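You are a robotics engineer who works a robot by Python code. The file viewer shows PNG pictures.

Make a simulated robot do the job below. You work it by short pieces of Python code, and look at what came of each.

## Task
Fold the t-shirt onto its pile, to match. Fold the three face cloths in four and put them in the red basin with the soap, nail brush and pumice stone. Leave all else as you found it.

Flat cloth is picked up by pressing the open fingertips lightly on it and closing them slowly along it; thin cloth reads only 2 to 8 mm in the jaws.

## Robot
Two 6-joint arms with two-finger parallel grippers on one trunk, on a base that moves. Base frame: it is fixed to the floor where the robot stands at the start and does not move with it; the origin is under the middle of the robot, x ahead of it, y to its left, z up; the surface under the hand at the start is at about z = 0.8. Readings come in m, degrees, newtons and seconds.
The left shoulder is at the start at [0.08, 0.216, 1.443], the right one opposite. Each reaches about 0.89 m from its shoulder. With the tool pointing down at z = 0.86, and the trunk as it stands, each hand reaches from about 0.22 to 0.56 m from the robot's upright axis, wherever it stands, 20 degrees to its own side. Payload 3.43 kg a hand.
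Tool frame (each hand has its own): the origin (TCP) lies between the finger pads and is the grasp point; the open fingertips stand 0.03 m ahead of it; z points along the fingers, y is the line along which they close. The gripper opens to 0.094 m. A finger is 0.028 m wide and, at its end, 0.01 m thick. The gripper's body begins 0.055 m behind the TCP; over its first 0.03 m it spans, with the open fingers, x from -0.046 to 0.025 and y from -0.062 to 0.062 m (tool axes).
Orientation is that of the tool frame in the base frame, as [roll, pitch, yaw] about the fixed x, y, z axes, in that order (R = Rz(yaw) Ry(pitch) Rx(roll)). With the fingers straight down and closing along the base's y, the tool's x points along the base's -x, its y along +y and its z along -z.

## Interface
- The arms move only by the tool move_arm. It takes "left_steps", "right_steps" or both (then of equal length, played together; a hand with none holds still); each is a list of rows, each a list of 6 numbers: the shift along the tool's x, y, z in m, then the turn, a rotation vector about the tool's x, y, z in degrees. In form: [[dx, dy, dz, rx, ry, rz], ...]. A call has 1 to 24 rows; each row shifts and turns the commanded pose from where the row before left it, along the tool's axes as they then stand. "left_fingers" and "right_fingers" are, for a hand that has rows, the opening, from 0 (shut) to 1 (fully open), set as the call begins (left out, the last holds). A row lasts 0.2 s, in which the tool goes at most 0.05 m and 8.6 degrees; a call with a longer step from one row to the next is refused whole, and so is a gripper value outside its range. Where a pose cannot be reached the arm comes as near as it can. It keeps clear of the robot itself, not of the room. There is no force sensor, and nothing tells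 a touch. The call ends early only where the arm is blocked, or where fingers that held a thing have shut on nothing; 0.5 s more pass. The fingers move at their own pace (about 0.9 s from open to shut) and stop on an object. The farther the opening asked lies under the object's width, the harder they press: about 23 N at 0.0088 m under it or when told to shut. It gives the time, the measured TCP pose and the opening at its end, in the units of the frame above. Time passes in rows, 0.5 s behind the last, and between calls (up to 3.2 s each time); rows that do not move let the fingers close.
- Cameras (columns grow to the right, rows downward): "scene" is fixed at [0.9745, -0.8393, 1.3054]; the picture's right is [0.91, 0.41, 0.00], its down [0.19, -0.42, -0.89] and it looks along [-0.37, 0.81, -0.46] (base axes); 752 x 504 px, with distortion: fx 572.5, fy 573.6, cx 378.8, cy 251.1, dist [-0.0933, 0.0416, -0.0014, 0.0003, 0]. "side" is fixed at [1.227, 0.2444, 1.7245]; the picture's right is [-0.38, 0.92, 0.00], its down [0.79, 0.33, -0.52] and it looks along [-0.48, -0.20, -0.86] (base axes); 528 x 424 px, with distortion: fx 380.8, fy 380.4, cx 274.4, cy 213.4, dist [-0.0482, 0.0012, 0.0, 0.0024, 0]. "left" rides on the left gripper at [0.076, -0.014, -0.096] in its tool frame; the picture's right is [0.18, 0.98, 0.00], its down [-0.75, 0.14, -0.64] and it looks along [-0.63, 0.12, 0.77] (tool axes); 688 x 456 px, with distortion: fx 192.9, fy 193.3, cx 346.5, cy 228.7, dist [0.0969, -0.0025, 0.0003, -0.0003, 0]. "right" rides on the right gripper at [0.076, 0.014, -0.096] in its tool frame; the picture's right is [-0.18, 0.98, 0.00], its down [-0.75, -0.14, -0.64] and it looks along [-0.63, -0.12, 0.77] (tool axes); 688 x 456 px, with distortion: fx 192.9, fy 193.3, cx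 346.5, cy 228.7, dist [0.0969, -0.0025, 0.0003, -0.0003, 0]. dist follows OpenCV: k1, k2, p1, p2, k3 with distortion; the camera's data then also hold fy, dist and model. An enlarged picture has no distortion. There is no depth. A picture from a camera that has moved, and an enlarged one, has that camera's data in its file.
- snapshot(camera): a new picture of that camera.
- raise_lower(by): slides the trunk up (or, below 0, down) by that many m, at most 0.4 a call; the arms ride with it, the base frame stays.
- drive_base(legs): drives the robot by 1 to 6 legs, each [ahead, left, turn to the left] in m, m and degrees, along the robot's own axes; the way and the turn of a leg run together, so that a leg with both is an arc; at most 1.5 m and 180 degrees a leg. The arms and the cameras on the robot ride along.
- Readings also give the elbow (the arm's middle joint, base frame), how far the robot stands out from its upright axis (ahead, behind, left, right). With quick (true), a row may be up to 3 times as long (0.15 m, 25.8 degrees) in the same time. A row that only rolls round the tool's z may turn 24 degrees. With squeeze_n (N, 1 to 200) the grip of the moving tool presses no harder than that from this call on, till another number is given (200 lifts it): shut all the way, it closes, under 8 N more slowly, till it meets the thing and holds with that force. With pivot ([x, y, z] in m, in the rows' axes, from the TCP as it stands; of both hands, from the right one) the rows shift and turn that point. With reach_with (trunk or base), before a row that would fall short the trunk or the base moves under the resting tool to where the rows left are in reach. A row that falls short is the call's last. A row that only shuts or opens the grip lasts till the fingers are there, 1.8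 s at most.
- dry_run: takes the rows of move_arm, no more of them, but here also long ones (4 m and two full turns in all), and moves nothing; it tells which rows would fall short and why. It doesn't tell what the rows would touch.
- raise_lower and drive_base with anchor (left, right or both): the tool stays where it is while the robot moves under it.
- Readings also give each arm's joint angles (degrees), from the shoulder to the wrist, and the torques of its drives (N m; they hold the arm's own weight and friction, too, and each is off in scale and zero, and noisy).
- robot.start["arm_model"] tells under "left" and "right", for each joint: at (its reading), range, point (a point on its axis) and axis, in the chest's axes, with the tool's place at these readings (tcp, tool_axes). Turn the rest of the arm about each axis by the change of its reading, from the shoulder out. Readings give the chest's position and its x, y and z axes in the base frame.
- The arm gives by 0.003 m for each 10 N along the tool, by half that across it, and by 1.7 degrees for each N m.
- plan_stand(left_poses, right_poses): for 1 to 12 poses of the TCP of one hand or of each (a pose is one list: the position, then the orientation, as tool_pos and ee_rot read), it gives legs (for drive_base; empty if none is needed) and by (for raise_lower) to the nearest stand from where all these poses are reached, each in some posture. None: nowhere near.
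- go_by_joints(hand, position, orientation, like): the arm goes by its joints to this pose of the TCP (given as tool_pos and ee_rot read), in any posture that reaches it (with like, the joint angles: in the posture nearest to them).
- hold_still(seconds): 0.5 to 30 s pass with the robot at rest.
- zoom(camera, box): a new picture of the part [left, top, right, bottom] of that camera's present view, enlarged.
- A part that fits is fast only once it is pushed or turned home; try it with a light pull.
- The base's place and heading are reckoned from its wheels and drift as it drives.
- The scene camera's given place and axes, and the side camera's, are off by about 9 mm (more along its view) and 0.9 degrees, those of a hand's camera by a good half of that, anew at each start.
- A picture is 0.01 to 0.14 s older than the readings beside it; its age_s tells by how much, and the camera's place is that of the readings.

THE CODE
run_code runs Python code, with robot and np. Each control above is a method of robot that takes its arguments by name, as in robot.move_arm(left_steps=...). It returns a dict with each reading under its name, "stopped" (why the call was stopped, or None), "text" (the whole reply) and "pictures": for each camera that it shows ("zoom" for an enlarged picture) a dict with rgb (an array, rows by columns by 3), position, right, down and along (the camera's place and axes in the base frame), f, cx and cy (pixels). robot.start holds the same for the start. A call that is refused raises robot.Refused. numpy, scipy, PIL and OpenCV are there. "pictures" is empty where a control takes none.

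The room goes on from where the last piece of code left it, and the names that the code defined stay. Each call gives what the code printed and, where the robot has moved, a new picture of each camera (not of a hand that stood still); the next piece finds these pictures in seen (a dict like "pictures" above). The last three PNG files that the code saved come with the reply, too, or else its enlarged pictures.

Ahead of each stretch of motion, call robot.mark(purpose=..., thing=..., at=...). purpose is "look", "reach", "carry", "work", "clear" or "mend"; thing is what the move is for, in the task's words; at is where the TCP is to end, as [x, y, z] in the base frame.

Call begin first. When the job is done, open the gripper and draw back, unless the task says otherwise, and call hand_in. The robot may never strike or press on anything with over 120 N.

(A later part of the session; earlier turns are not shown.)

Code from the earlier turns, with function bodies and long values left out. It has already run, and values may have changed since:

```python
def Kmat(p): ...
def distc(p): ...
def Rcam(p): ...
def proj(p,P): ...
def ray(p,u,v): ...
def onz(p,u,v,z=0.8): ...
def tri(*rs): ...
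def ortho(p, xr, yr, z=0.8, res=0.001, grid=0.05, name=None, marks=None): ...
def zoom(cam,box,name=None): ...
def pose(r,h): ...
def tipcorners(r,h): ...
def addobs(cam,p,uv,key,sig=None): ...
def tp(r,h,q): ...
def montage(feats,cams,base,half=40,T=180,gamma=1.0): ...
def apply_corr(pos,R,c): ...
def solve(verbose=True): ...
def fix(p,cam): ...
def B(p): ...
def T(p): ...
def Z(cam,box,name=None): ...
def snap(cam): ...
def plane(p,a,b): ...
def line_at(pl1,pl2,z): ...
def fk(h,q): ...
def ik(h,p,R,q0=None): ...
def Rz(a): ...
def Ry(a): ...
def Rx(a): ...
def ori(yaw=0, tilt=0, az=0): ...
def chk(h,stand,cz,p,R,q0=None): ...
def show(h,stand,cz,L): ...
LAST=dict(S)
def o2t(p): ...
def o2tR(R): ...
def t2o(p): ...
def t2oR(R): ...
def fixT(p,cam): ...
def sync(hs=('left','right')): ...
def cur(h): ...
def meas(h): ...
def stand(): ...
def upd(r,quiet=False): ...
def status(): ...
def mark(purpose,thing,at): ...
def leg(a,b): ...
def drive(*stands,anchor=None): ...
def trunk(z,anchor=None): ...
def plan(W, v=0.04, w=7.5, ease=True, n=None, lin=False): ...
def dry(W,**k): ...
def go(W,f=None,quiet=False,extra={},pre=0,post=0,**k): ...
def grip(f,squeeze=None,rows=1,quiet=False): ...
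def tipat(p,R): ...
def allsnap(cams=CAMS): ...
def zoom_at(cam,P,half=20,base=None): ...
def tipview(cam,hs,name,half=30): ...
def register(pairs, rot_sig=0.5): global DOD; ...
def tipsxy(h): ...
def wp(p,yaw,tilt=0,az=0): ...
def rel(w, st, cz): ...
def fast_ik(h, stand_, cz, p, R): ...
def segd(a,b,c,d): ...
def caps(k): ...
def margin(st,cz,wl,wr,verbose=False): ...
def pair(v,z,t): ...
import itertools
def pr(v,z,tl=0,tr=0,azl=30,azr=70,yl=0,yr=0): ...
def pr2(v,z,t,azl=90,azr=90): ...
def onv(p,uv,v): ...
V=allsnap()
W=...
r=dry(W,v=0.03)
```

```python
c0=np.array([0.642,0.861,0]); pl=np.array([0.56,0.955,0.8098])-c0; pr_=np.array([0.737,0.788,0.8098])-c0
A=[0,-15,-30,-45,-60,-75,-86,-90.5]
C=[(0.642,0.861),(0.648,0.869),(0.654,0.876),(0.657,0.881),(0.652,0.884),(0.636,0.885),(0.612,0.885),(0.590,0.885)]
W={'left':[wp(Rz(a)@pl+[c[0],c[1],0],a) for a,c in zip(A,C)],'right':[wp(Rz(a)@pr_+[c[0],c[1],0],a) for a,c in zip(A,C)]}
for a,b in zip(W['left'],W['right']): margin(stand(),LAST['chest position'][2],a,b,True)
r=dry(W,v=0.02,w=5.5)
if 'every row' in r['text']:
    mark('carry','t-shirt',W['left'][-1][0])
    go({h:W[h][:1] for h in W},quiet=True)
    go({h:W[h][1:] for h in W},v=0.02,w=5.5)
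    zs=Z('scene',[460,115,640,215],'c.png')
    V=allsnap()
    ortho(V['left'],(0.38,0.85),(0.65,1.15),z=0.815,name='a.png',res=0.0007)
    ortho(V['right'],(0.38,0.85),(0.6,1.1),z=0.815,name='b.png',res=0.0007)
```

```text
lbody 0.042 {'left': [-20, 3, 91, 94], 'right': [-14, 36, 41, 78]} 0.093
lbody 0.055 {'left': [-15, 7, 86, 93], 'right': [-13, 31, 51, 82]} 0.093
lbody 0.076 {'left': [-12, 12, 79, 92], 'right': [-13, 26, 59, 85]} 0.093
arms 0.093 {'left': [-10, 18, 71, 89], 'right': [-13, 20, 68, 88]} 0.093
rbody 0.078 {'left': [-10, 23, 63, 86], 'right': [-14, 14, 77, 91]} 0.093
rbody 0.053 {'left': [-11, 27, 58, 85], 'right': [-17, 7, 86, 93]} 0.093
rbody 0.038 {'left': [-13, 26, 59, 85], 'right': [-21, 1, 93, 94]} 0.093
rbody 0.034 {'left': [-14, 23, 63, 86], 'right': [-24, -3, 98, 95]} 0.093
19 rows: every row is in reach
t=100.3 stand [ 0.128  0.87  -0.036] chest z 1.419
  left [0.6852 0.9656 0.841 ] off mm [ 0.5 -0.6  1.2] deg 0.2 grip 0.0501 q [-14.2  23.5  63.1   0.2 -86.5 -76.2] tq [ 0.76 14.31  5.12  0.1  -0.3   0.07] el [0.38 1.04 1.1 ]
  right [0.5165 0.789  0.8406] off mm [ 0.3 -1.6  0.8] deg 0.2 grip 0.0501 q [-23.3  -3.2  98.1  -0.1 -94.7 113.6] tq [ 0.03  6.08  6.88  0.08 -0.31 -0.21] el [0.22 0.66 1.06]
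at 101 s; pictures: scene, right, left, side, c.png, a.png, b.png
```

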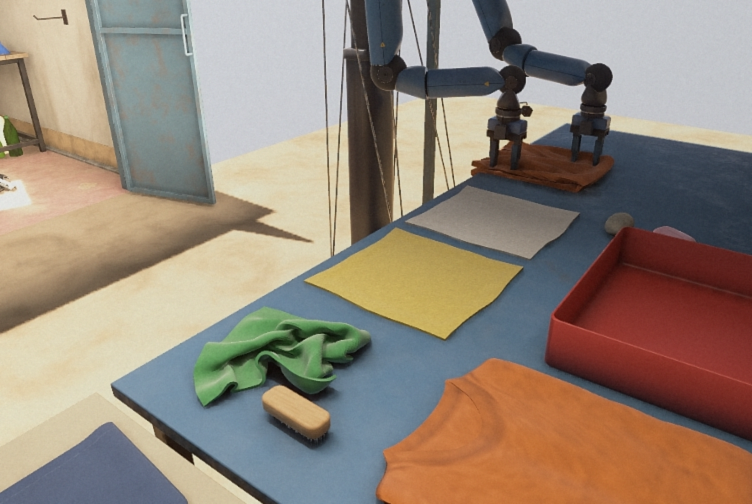

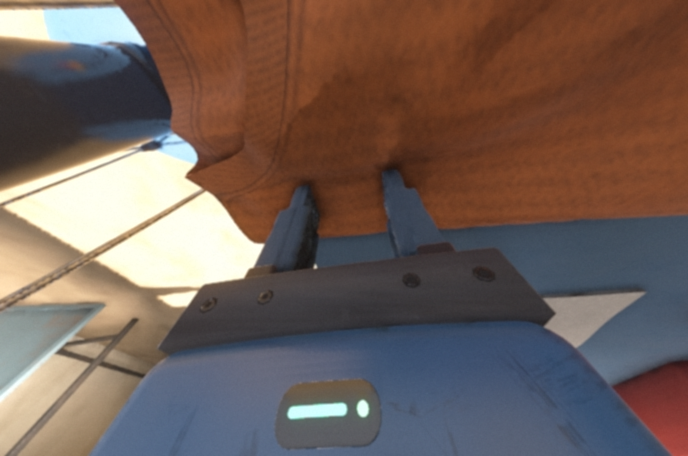

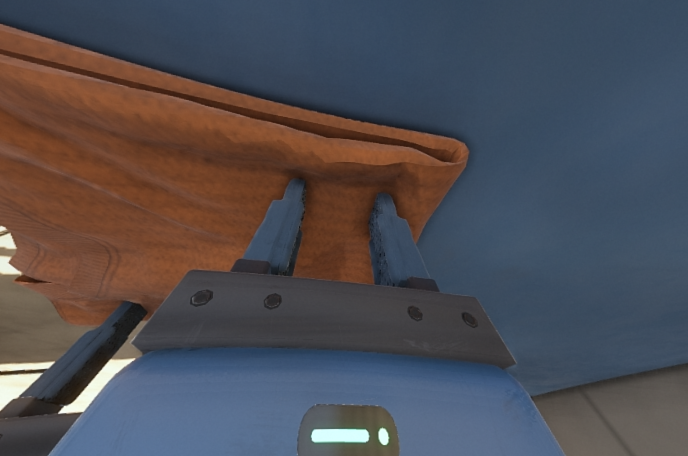

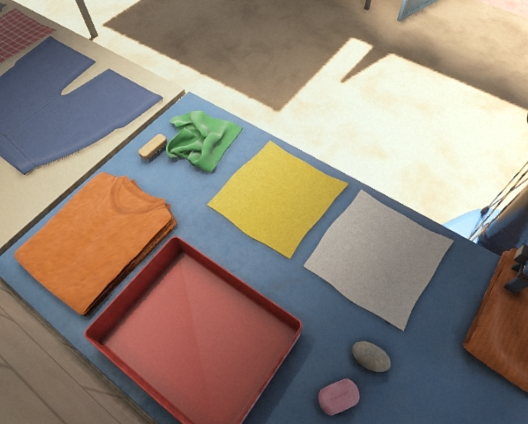

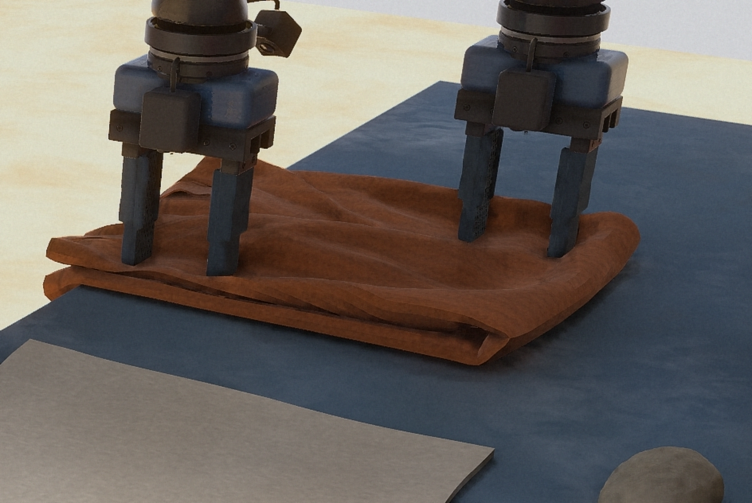

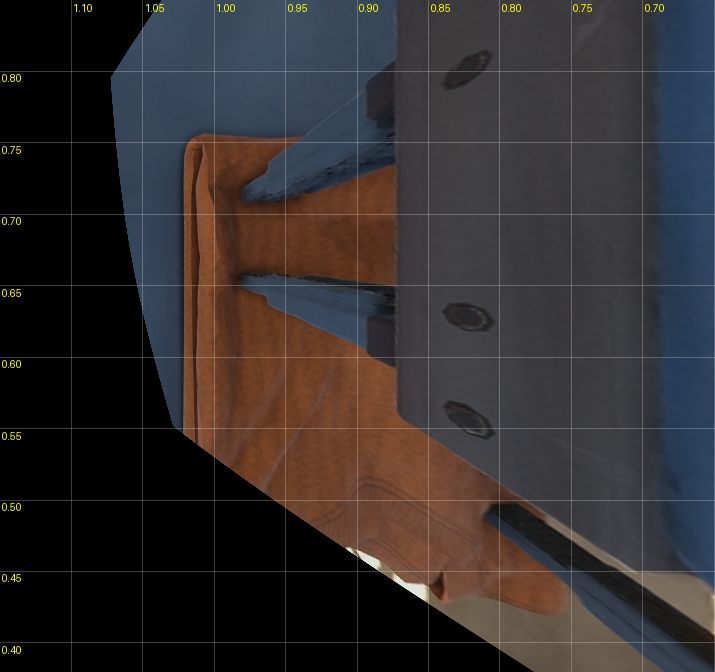

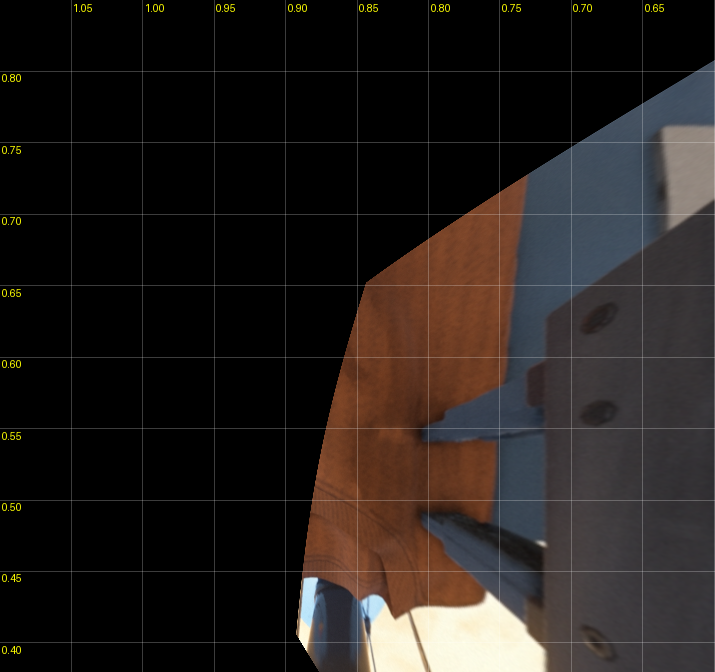

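```python
def hp(u,vc,z,t,hw=0.105,yl=0,yr=0): 
    return (tipat((u,vc+hw,z),Rz(yl)@ori(-90,t,0)),Rz(yl)@ori(-90,t,0)),(tipat((u,vc-hw,z),Rz(yr)@ori(-90,t,0)),Rz(yr)@ori(-90,t,0))
for cz in (1.24,1.28,1.32):
    print('chest',cz)
    st=(-0.10,0.885,0)
    for x in [hp(0.40,.885,.803,65),hp(0.458,.885,.803,65),hp(0.55,.885,.95,70),hp(0.66,.885,1.12,75),hp(0.68,.885,1.2,80)]: margin(st,cz,*x,True)
    res=[]
    for u,v,hd in itertools.product((0.25,0.265),(0.0,0.02,0.05),(-10,-7,-4,0)):
        m=min(margin((u,v,hd),cz,*x) for x in [hp(1.19,-.163,1.13,80),hp(1.05,-.163,.98,65),hp(0.914,-.163,.84,52),hp(0.85,-.163,.87,52)])
        res.append((m,u,v,hd))
    print(np.round(sorted(res,reverse=True)[:4],3))
    st=sorted(res,reverse=True)[0][1:]
    for x in [hp(1.19,-.163,1.13,80),hp(1.05,-.163,.98,65),hp(0.914,-.163,.84,52),hp(0.85,-.163,.87,52)]: margin(st,cz,*x,True)
```

```text
chest 1.24
lbody 0.037 {'left': [-28, -19, 119, 44], 'right': [-28, -19, 119, 44]} 0.054
lbody 0.038 {'left': [-23, -11, 112, 42], 'right': [-23, -11, 112, 42]} 0.054
lbody 0.053 {'left': [-18, 7, 117, 56], 'right': [-18, 7, 117, 56]} 0.054
arms 0.054 {'left': [-14, 34, 106, 66], 'right': [-14, 34, 106, 66]} 0.054
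arms 0.054 {'left': [-13, 43, 103, 67], 'right': [-13, 43, 103, 67]} 0.054
[[  0.035   0.25    0.02   -7.   ]
 [  0.035   0.25    0.02  -10.   ]
 [  0.035   0.25    0.     -7.   ]
 [  0.034   0.25    0.     -4.   ]]
arms 0.054 {'left': [-18, 67, 36, 34], 'right': [-1, 65, 41, 27]} 0.054
arms 0.054 {'left': [-23, 38, 76, 58], 'right': [0, 35, 82, 53]} 0.054
rtab 0.039 {'left': [-30, 20, 90, 68], 'right': [2, 14, 99, 61]} 0.054
lbody 0.035 {'left': [-35, 14, 105, 77], 'right': [3, 6, 115, 69]} 0.054
chest 1.28
lbody 0.037 {'left': [-28, -19, 112, 39], 'right': [-28, -19, 112, 39]} 0.054
lbody 0.038 {'left': [-23, -11, 105, 36], 'right': [-23, -11, 105, 36]} 0.054
lbody 0.047 {'left': [-18, 5, 112, 50], 'right': [-18, 5, 112, 50]} 0.054
arms 0.054 {'left': [-14, 30, 104, 61], 'right': [-14, 30, 104, 61]} 0.054
arms 0.054 {'left': [-13, 38, 103, 62], 'right': [-13, 38, 103, 62]} 0.054
[[  0.034   0.25    0.     -7.   ]
 [  0.032   0.25    0.02   -7.   ]
 [  0.032   0.265   0.    -10.   ]
 [  0.031   0.265   0.02  -10.   ]]
arms 0.054 {'left': [-16, 63, 38, 31], 'right': [-3, 62, 39, 22]} 0.054
arms 0.054 {'left': [-22, 35, 75, 53], 'right': [-2, 33, 79, 47]} 0.054
arms 0.054 {'left': [-28, 17, 87, 62], 'right': [-1, 12, 94, 54]} 0.054
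lbody 0.034 {'left': [-33, 10, 103, 71], 'right': [0, 3, 110, 62]} 0.054
chest 1.32
lbody 0.037 {'left': [-28, -18, 104, 34], 'right': [-28, -18, 104, 34]} 0.054
lbody 0.038 {'left': [-23, -10, 97, 31], 'right': [-23, -10, 97, 31]} 0.054
lbody 0.044 {'left': [-18, 3, 107, 43], 'right': [-18, 3, 107, 43]} 0.054
arms 0.054 {'left': [-14, 26, 102, 55], 'right': [-14, 26, 102, 55]} 0.054
arms 0.054 {'left': [-13, 34, 102, 57], 'right': [-13, 34, 102, 57]} 0.054
[[  0.032   0.25    0.     -7.   ]
 [  0.031   0.265   0.    -10.   ]
 [  0.029   0.265   0.02  -10.   ]
 [  0.029   0.265   0.     -7.   ]]
lq4 0.039 {'left': [-16, 62, 32, 27], 'right': [-3, 62, 32, 15]} 0.054
arms 0.054 {'left': [-22, 34, 70, 48], 'right': [-2, 31, 74, 41]} 0.054
arms 0.054 {'left': [-28, 16, 81, 56], 'right': [-1, 12, 87, 47]} 0.054
lbody 0.032 {'left': [-33, 8, 97, 65], 'right': [0, 2, 105, 55]} 0.054
at 101 s; pictures: none, as the robot has not moved
```

```python
st=(-0.10,0.885,0); cz=1.28
a,b=hp(0.385,.885,.825,65)
L=rel(a,st,cz); Rr=rel(b,st,cz)
up=lambda h,d:(cur(h)[0]+[0,0,d],cur(h)[1])
W={'left':[up('left',0.04),L],'right':[up('right',0.04),Rr]}
margin(stand(),LAST['chest position'][2],L,Rr,True)
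r=dry(W)
if 'every row' in r['text']:
    mark('reach','t-shirt',hp(0.458,.885,.803,65)[0][0])
    go(W,f={'left':0.07,'right':0.07},quiet=True)
    drive(st); trunk(cz)
    zs=Z('scene',[420,115,640,235],'c.png')
    V=allsnap()
    ortho(V['left'],(0.36,0.85),(0.65,1.15),z=0.805,name='a.png',res=0.0007)
    ortho(V['right'],(0.36,0.85),(0.6,1.1),z=0.805,name='b.png',res=0.0007)
```

```text
rbody 0.033 {'left': [-30, -21, 117, 42], 'right': [-30, -21, 117, 42]} 0.054
11 rows: every row is in reach
t=108.7 stand [-0.105  0.888 -0.336] chest z 1.419
  left [0.3527 0.989  0.9784] off mm [0. 0. 0.] deg 0.0 grip 0.0699 q [-30.6 -21.2 117.1 -42.8 -43.  -41.7] tq [ 0.41  3.31  7.43 -0.58  0.81  0.  ] el [-0.11  1.15  1.07]
  right [0.3529 0.7775 0.9781] off mm [0. 0. 0.] deg 0.0 grip 0.0701 q [-29.  -21.6 117.5 -41.  -41.9 136.2] tq [ 0.59  3.19  9.09 -0.73  0.67 -0.18] el [-0.11  0.62  1.07]
t=111.0 stand [-0.104  0.887 -0.336] chest z 1.280
  left [0.3545 0.9881 0.8388] off mm [0. 0. 0.] deg 0.0 grip 0.0699 q [-30.7 -21.2 117.1 -42.9 -43.1 -41.6] tq [ 0.74  3.53  7.05 -0.65  0.83  0.  ] el [-0.11  1.15  0.93]
  right [0.3549 0.777  0.8387] off mm [0. 0. 0.] deg 0.0 grip 0.0701 q [-28.9 -21.6 117.5 -40.9 -41.9 136.1] tq [ 0.67  3.53  8.77 -0.68  0.69 -0.22] el [-0.11  0.62  0.93]
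at 111 s; pictures: scene, right, left, side, c.png, a.png, b.png
```

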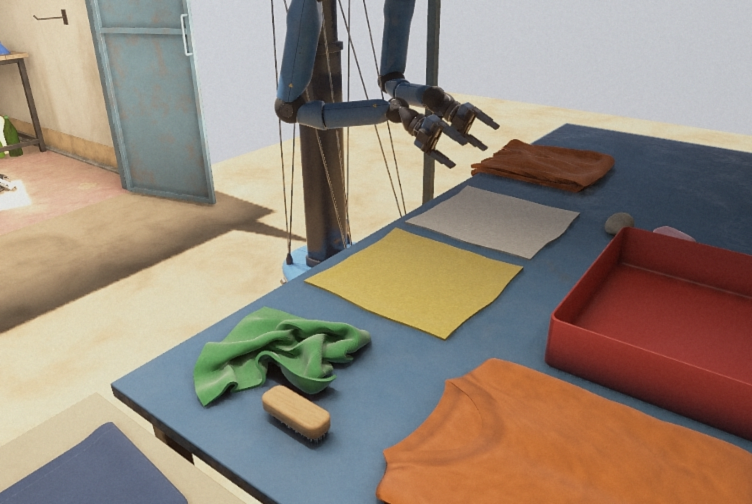

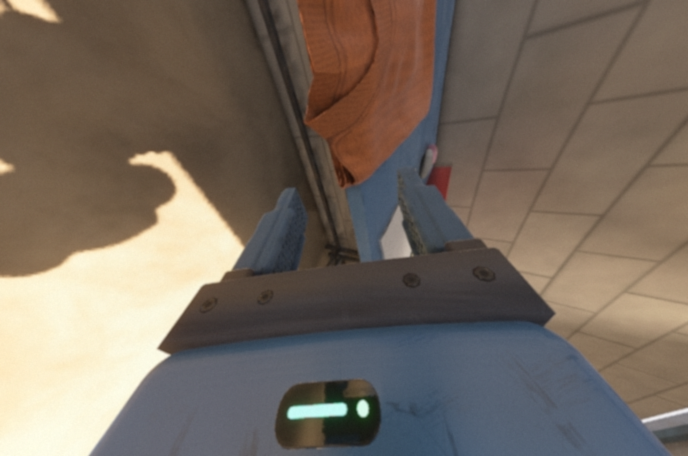

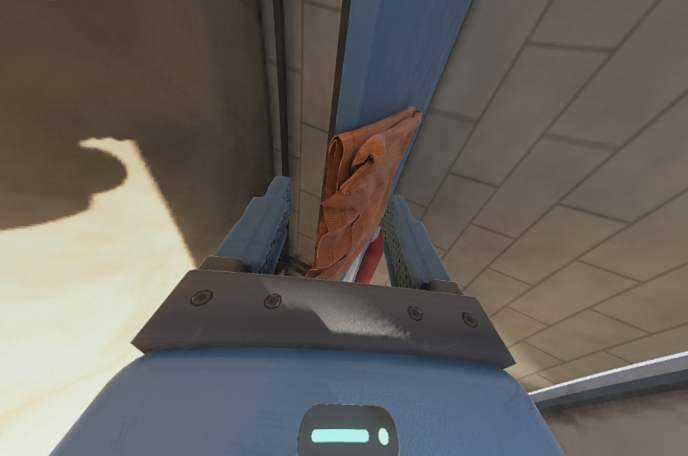

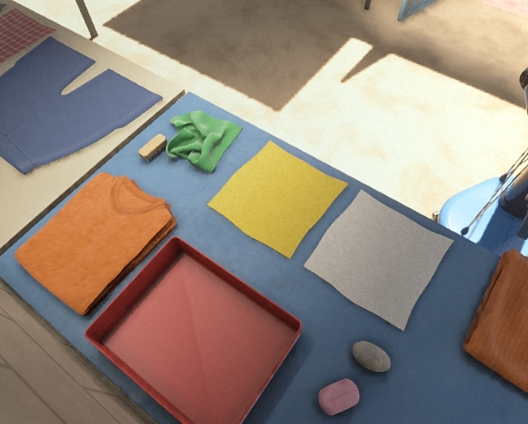

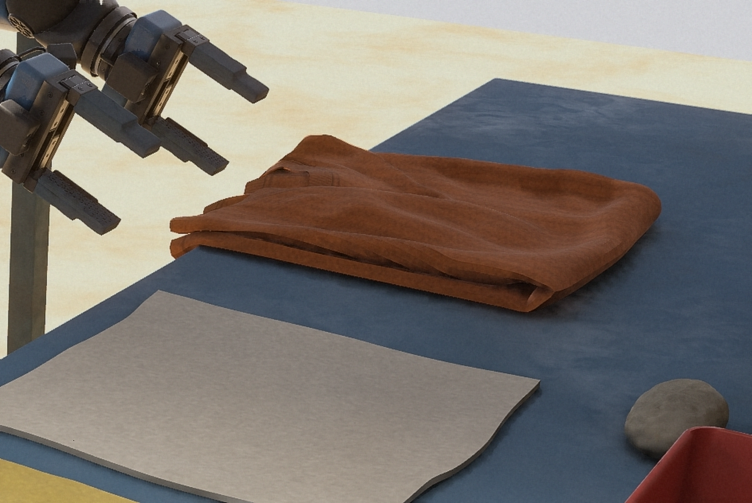

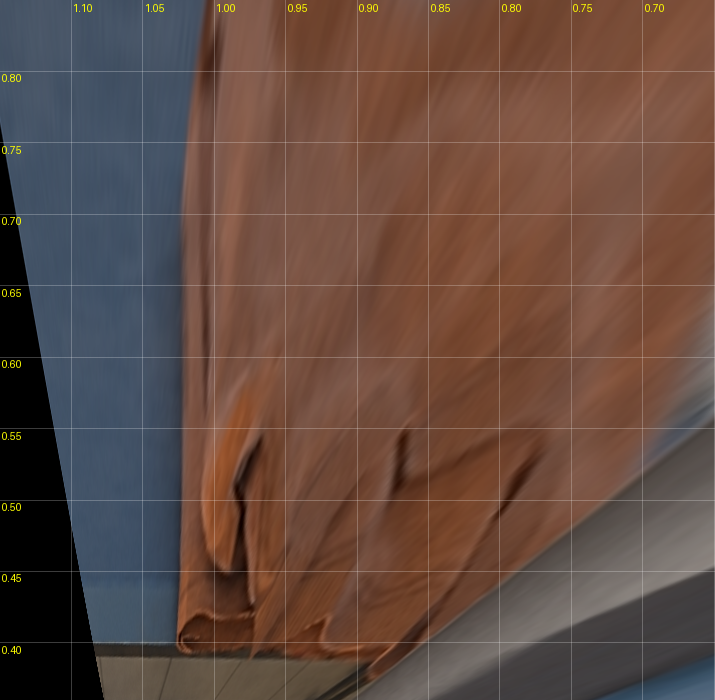

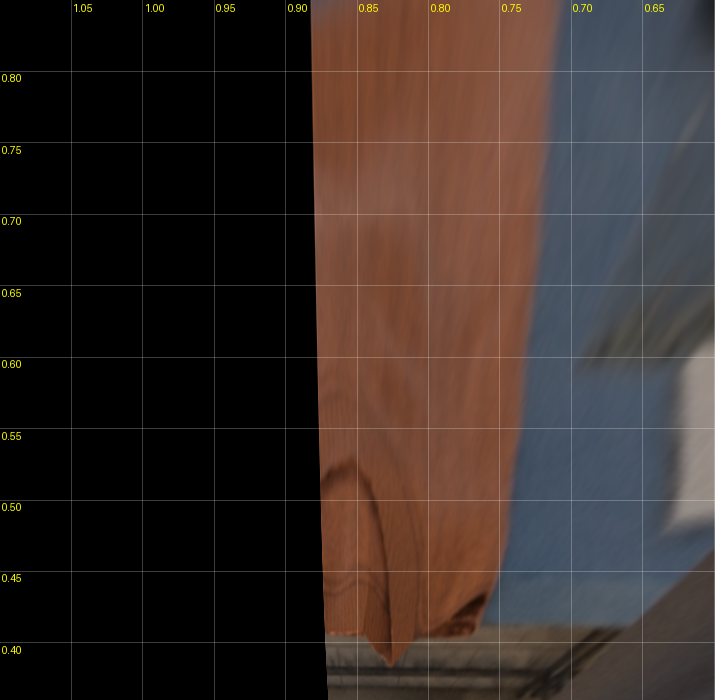

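```python
tipview('scene',['left','right'],'c.png',half=34)
Z('left',[250,90,450,290],'a.png'); Z('right',[240,60,460,260],'b.png')
```

```text
at 111 s; pictures: c.png, a.png, b.png
```

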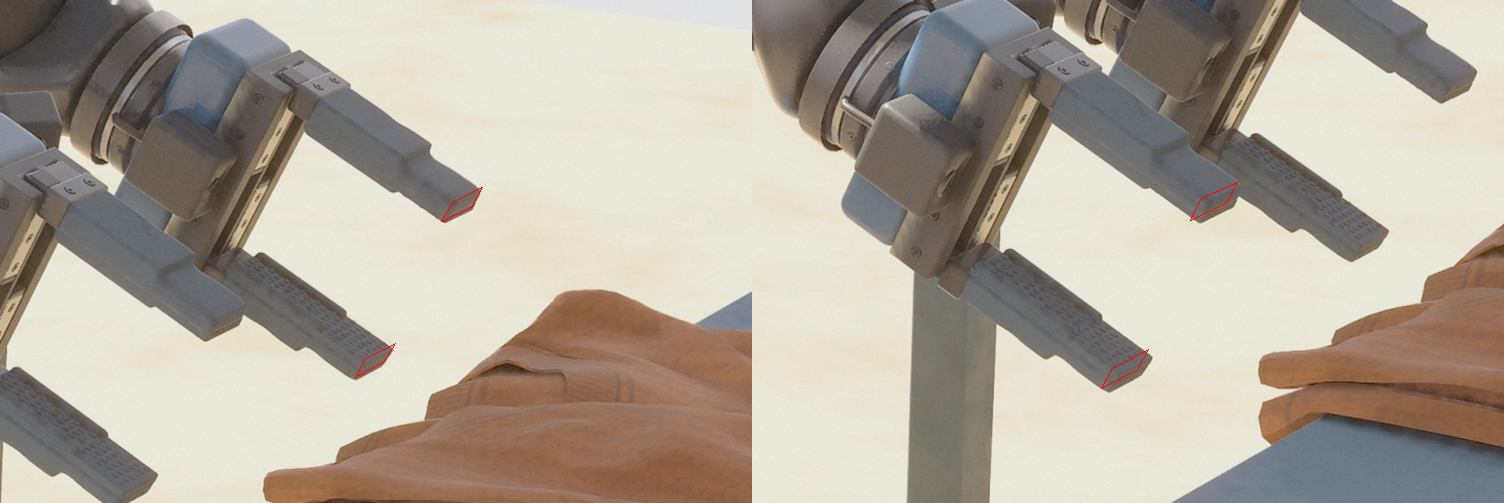

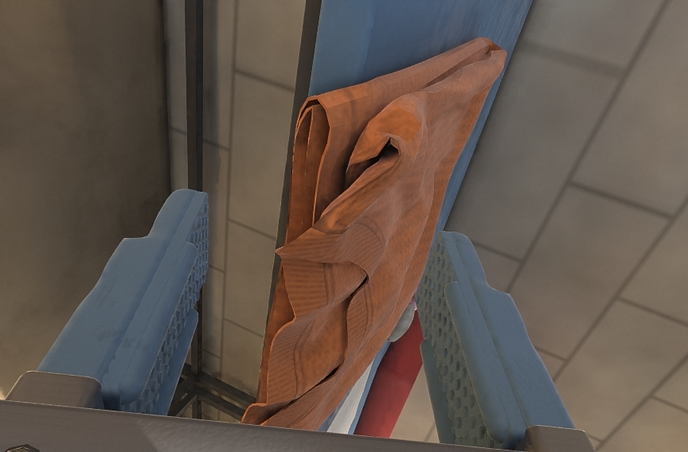

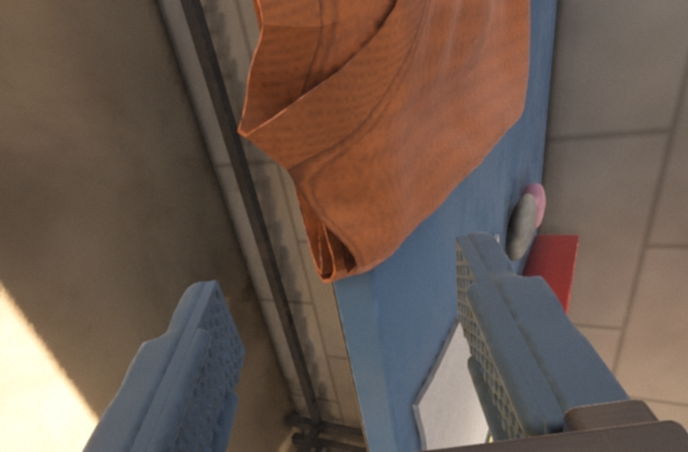

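```python
a0,b0=hp(0.41,.884,.810,65,hw=0.103); a,b=hp(0.459,.884,.807,65,hw=0.103)
W={'left':[a0,a],'right':[b0,b]}
r=dry(W,v=0.02)
if 'every row' in r['text']:
    mark('reach','t-shirt',a[0])
    go(W,v=0.02,f={'left':0.082,'right':0.082})
    Z('left',[250,90,450,290],'a.png'); Z('right',[240,60,460,260],'b.png')
    Z('scene',[430,125,550,205],'c.png')
```

```text
6 rows: every row is in reach
t=112.7 stand [-0.104  0.887 -0.336] chest z 1.280
  left [0.4325 0.9875 0.8188] off mm [ 0.7  0.5 -0.9] deg 0.2 grip 0.082 q [-23.  -10.  104.5 -36.2 -37.1 -49.4] tq [ 0.14  6.2   7.65 -0.53  0.8   0.  ] el [-0.05  1.11  0.92]
  right [0.4317 0.7816 0.8184] off mm [-0.1  0.6 -1.3] deg 0.2 grip 0.0822 q [-22.4 -10.2 104.8 -35.1 -36.9 129.4] tq [ 0.95  6.94  9.53 -0.39  0.7  -0.26] el [-0.05  0.66  0.92]
at 113 s; pictures: scene, right, left, side, a.png, b.png, c.png
```

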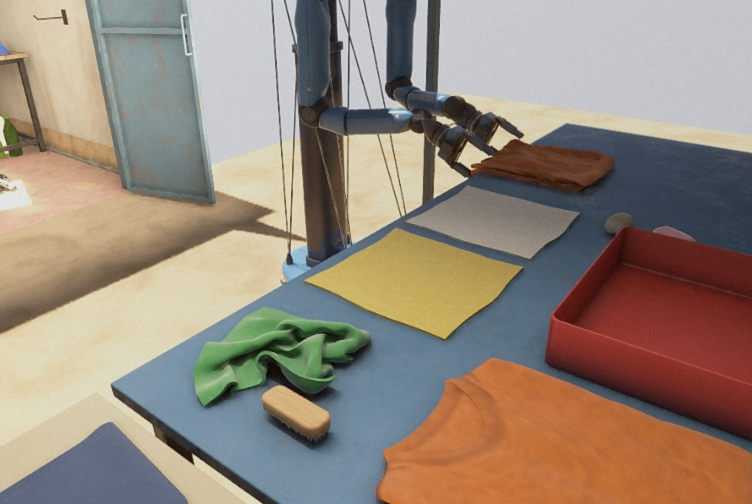

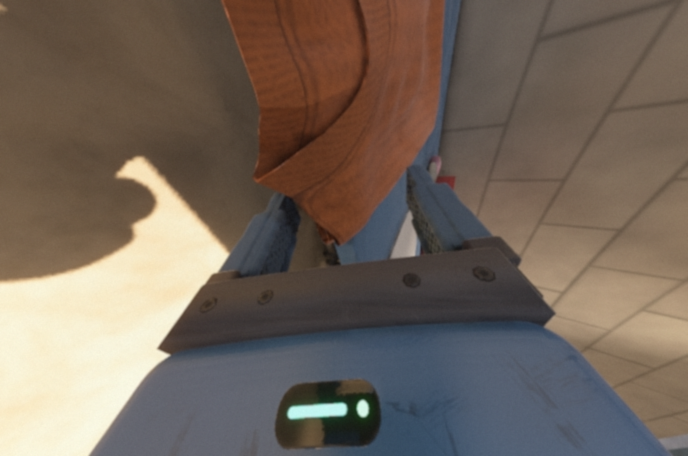

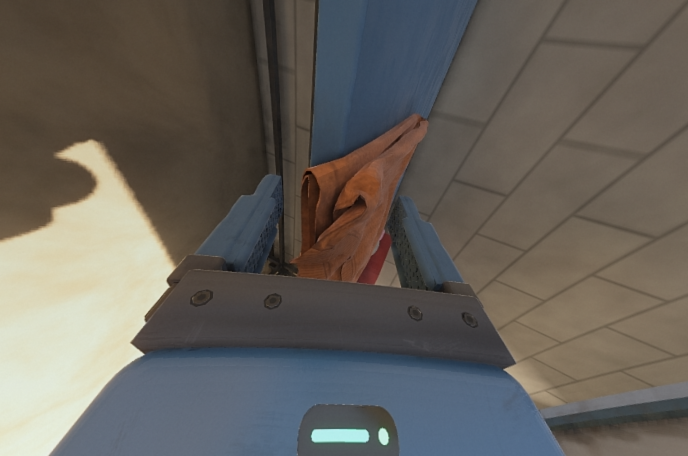

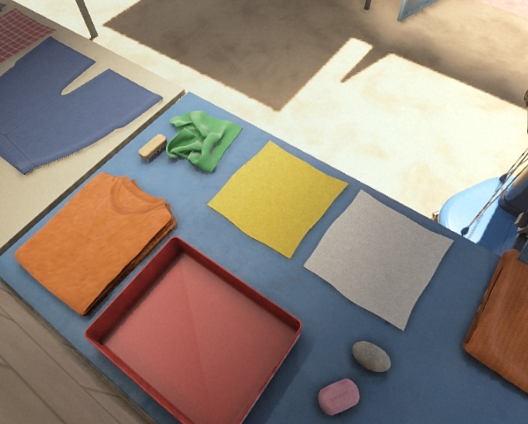

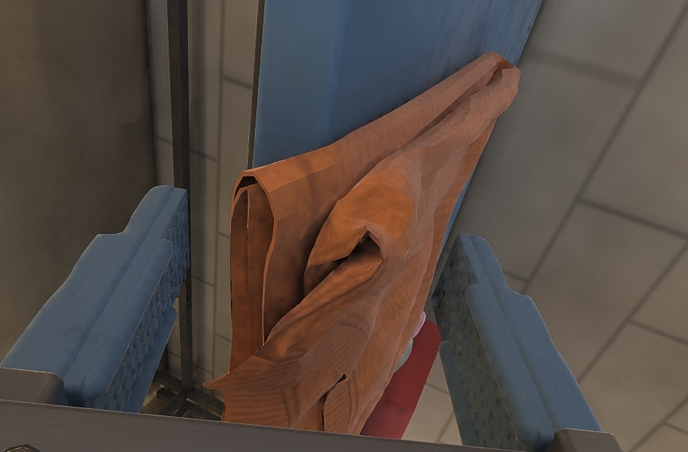

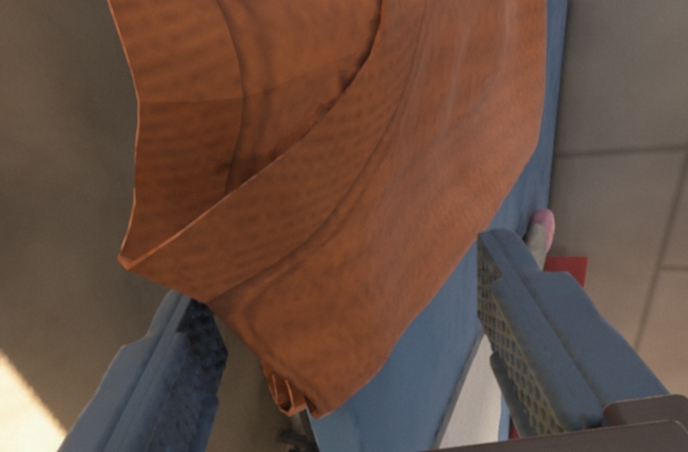

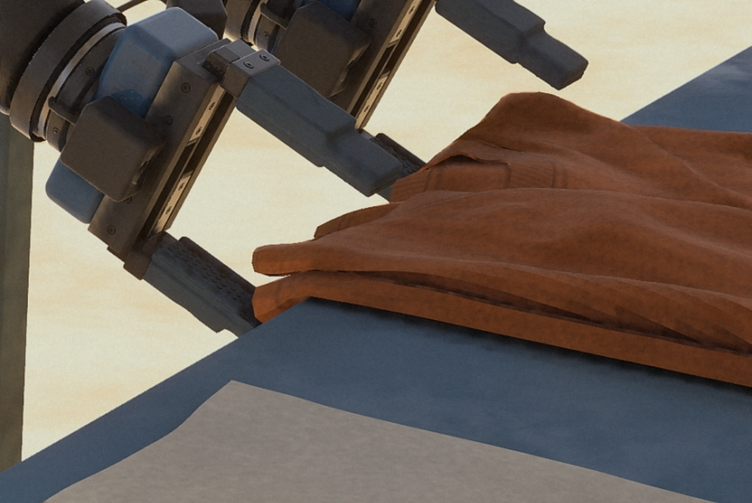

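```python
grip({'left':0,'right':0},squeeze=200)
Z('left',[250,90,450,290],'a.png'); Z('right',[240,60,460,260],'b.png')
Z('scene',[430,125,550,205],'c.png')
```

```text
t=115.3 stand [-0.104  0.887 -0.336] chest z 1.280
  left [0.4328 0.9872 0.8208] off mm [1.  0.2 1.1] deg 0.5 grip 0.0103 q [-22.9 -10.  104.7 -36.3 -36.7 -49.3] tq [ 0.16  4.52  5.52 -0.16  0.13  0.05] el [-0.05  1.11  0.92]
  right [0.432  0.7816 0.8191] off mm [ 0.2  0.6 -0.6] deg 0.2 grip 0.0103 q [-22.4 -10.1 104.8 -34.9 -37.  129. ] tq [ 0.82  6.45  9.24 -0.5   0.58 -0.19] el [-0.05  0.66  0.92]
at 115 s; pictures: scene, right, left, side, a.png, b.png, c.png
```

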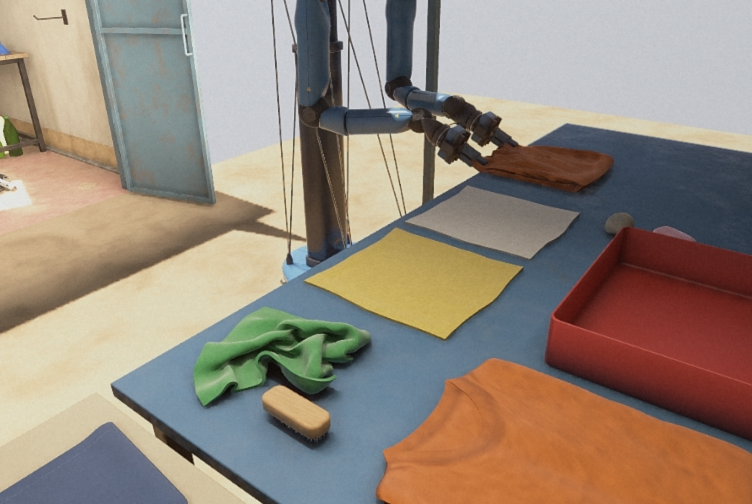

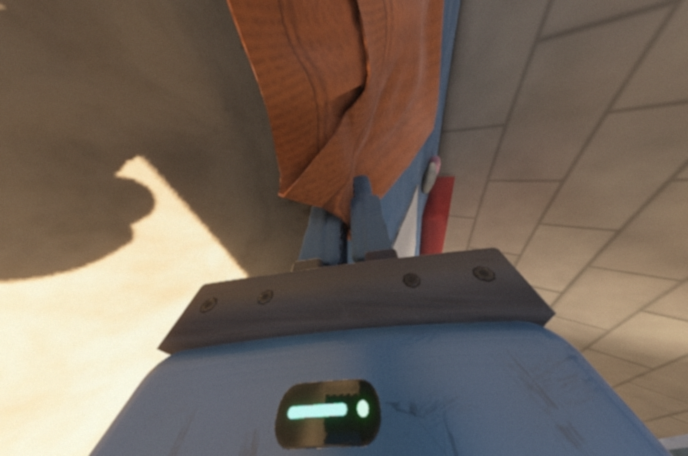

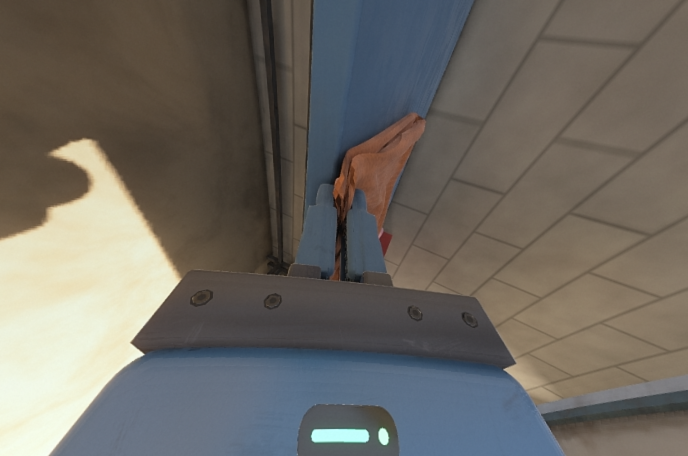

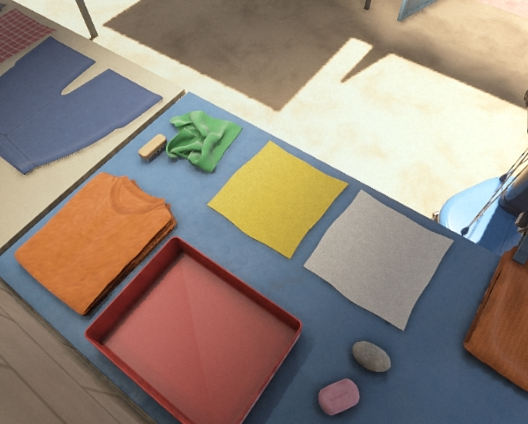

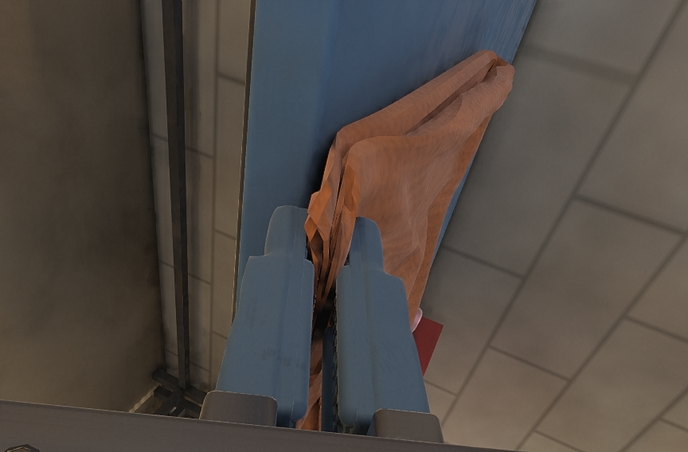

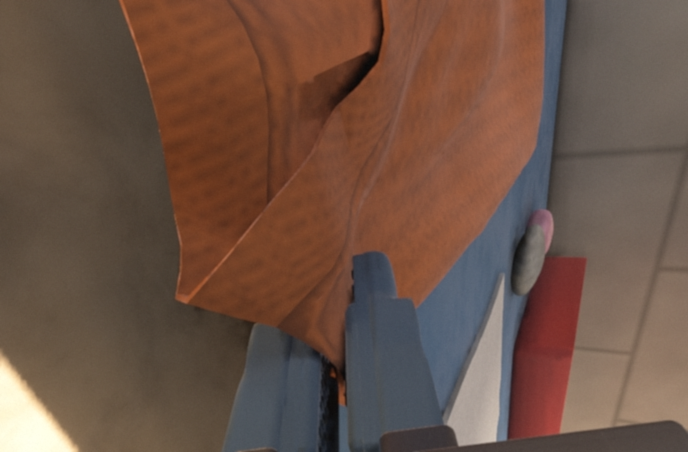

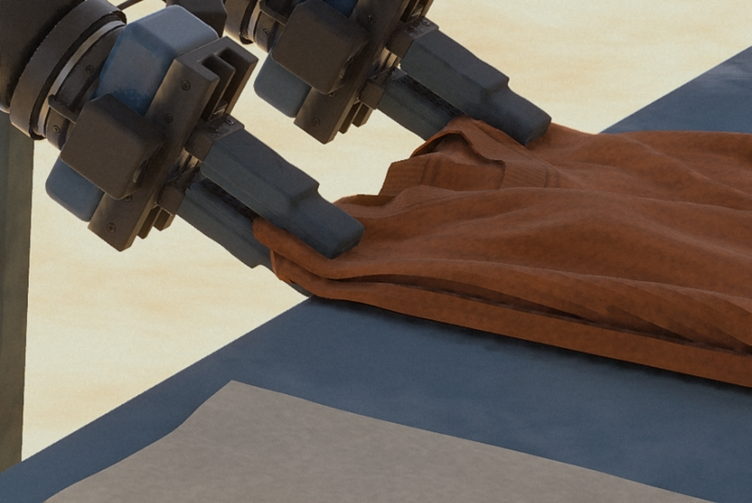

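```python
L=[hp(u,.884,z,t,hw=0.103) for u,z,t in [(0.462,0.84,65),(0.52,0.95,65),(0.63,1.09,66),(0.68,1.215,70)]]
W={'left':[x[0] for x in L],'right':[x[1] for x in L]}
r=dry(W,v=0.035)
if 'every row' in r['text']:
    mark('carry','t-shirt',L[-1][0][0])
    go(W,v=0.035)
    Z('scene',[480,0,720,200],'c.png')
```

```text
15 rows: every row is in reach
t=119.5 stand [-0.104  0.887 -0.336] chest z 1.280
  left [0.6517 0.9872 1.2245] off mm [-0.1  0.2 -0.8] deg 0.3 grip 0.0101 q [-13.3  45.6 100.  -12.7 -76.3 -82.4] tq [ 0.96 20.16  5.7  -0.18  1.29 -0.04] el [0.25 1.04 1.05]
  right [0.6512 0.7799 1.2249] off mm [-0.6 -1.1 -0.4] deg 0.2 grip 0.0095 q [-12.8  45.6 100.2 -12.1 -76.7  97.4] tq [ 0.97 20.66  7.26 -0.36  1.22 -0.22] el [0.25 0.73 1.05]
at 120 s; pictures: scene, right, left, side, c.png
```

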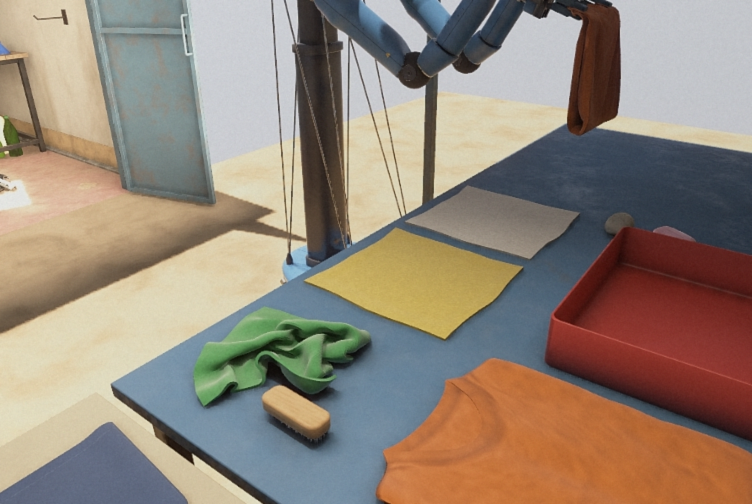

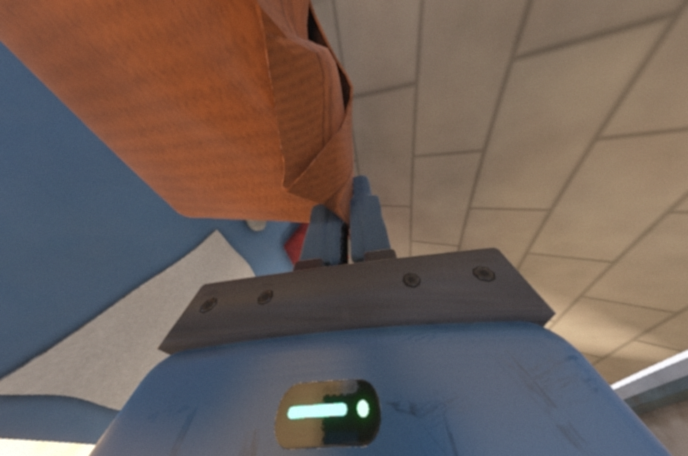

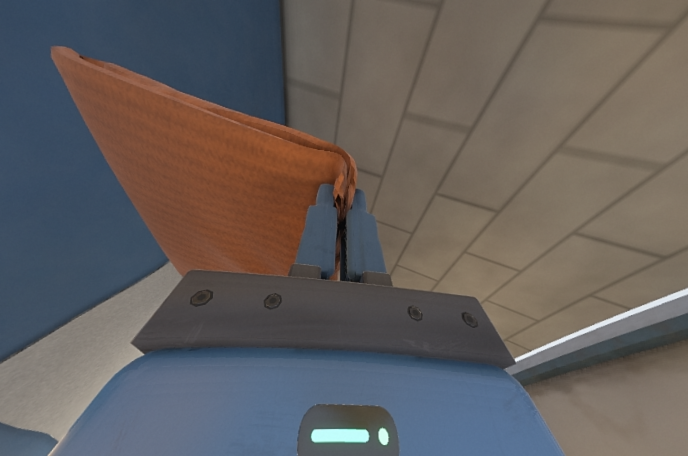

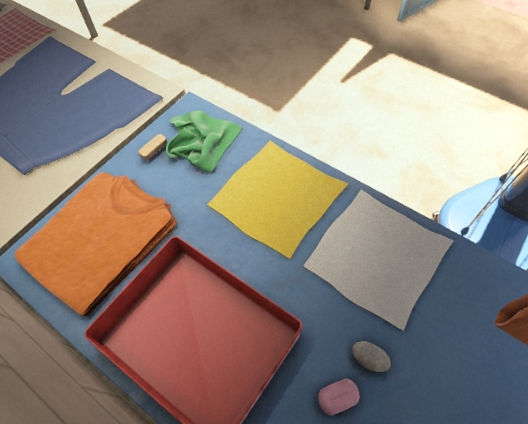

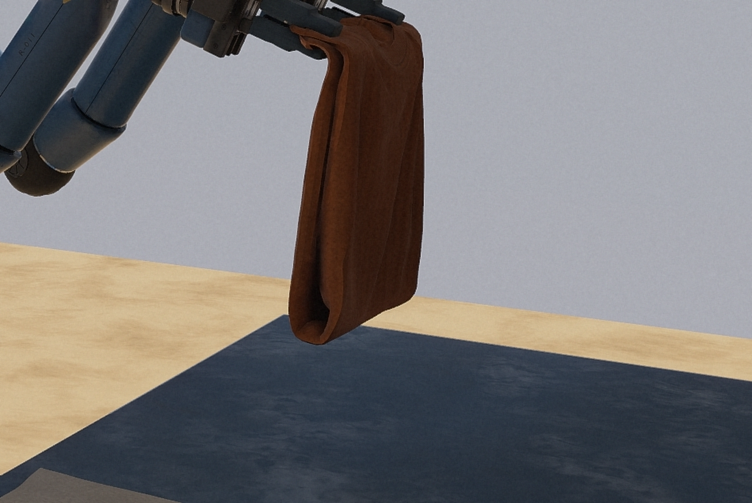

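```python
zs=Z('scene',[480,0,720,200])
bot=onv(zs,(312,343),0.745); print('bottom',bot,onv(zs,(290,320),0.745),onv(zs,(330,335),0.75))
if bot[2]>0.9:
    mark('carry','t-shirt',(1.02,0.03,1.225))
    drive((0.255,0.025,-7))
    tipview('side',['left','right'],'c.png',half=50)
    V=allsnap()
    ortho(V['left'],(0.42,1.3),(-0.4,0.7),z=0.803,name='a.png',res=0.001)
```

```text
bottom [0.7192 0.745  0.9441] [0.6945 0.745  0.9633] [0.7338 0.75   0.9532]
t=126.0 stand [ 0.257  0.006 -6.836] chest z 1.280
  left [1.0173 0.0216 1.2246] off mm [0. 0. 0.] deg 0.0 grip 0.0101 q [-13.2  45.6 100.  -12.7 -76.3 -82.4] tq [ 0.74 19.84  5.63 -0.14  1.32 -0.13] el [0.63 0.12 1.05]
  right [ 0.9915 -0.1839  1.2251] off mm [0. 0. 0.] deg 0.0 grip 0.0095 q [-12.8  45.6 100.2 -12.2 -76.6  97.4] tq [ 0.79 20.35  7.24 -0.43  1.16 -0.15] el [ 0.59 -0.18  1.05]
at 127 s; pictures: scene, right, left, side, c.png, a.png
```

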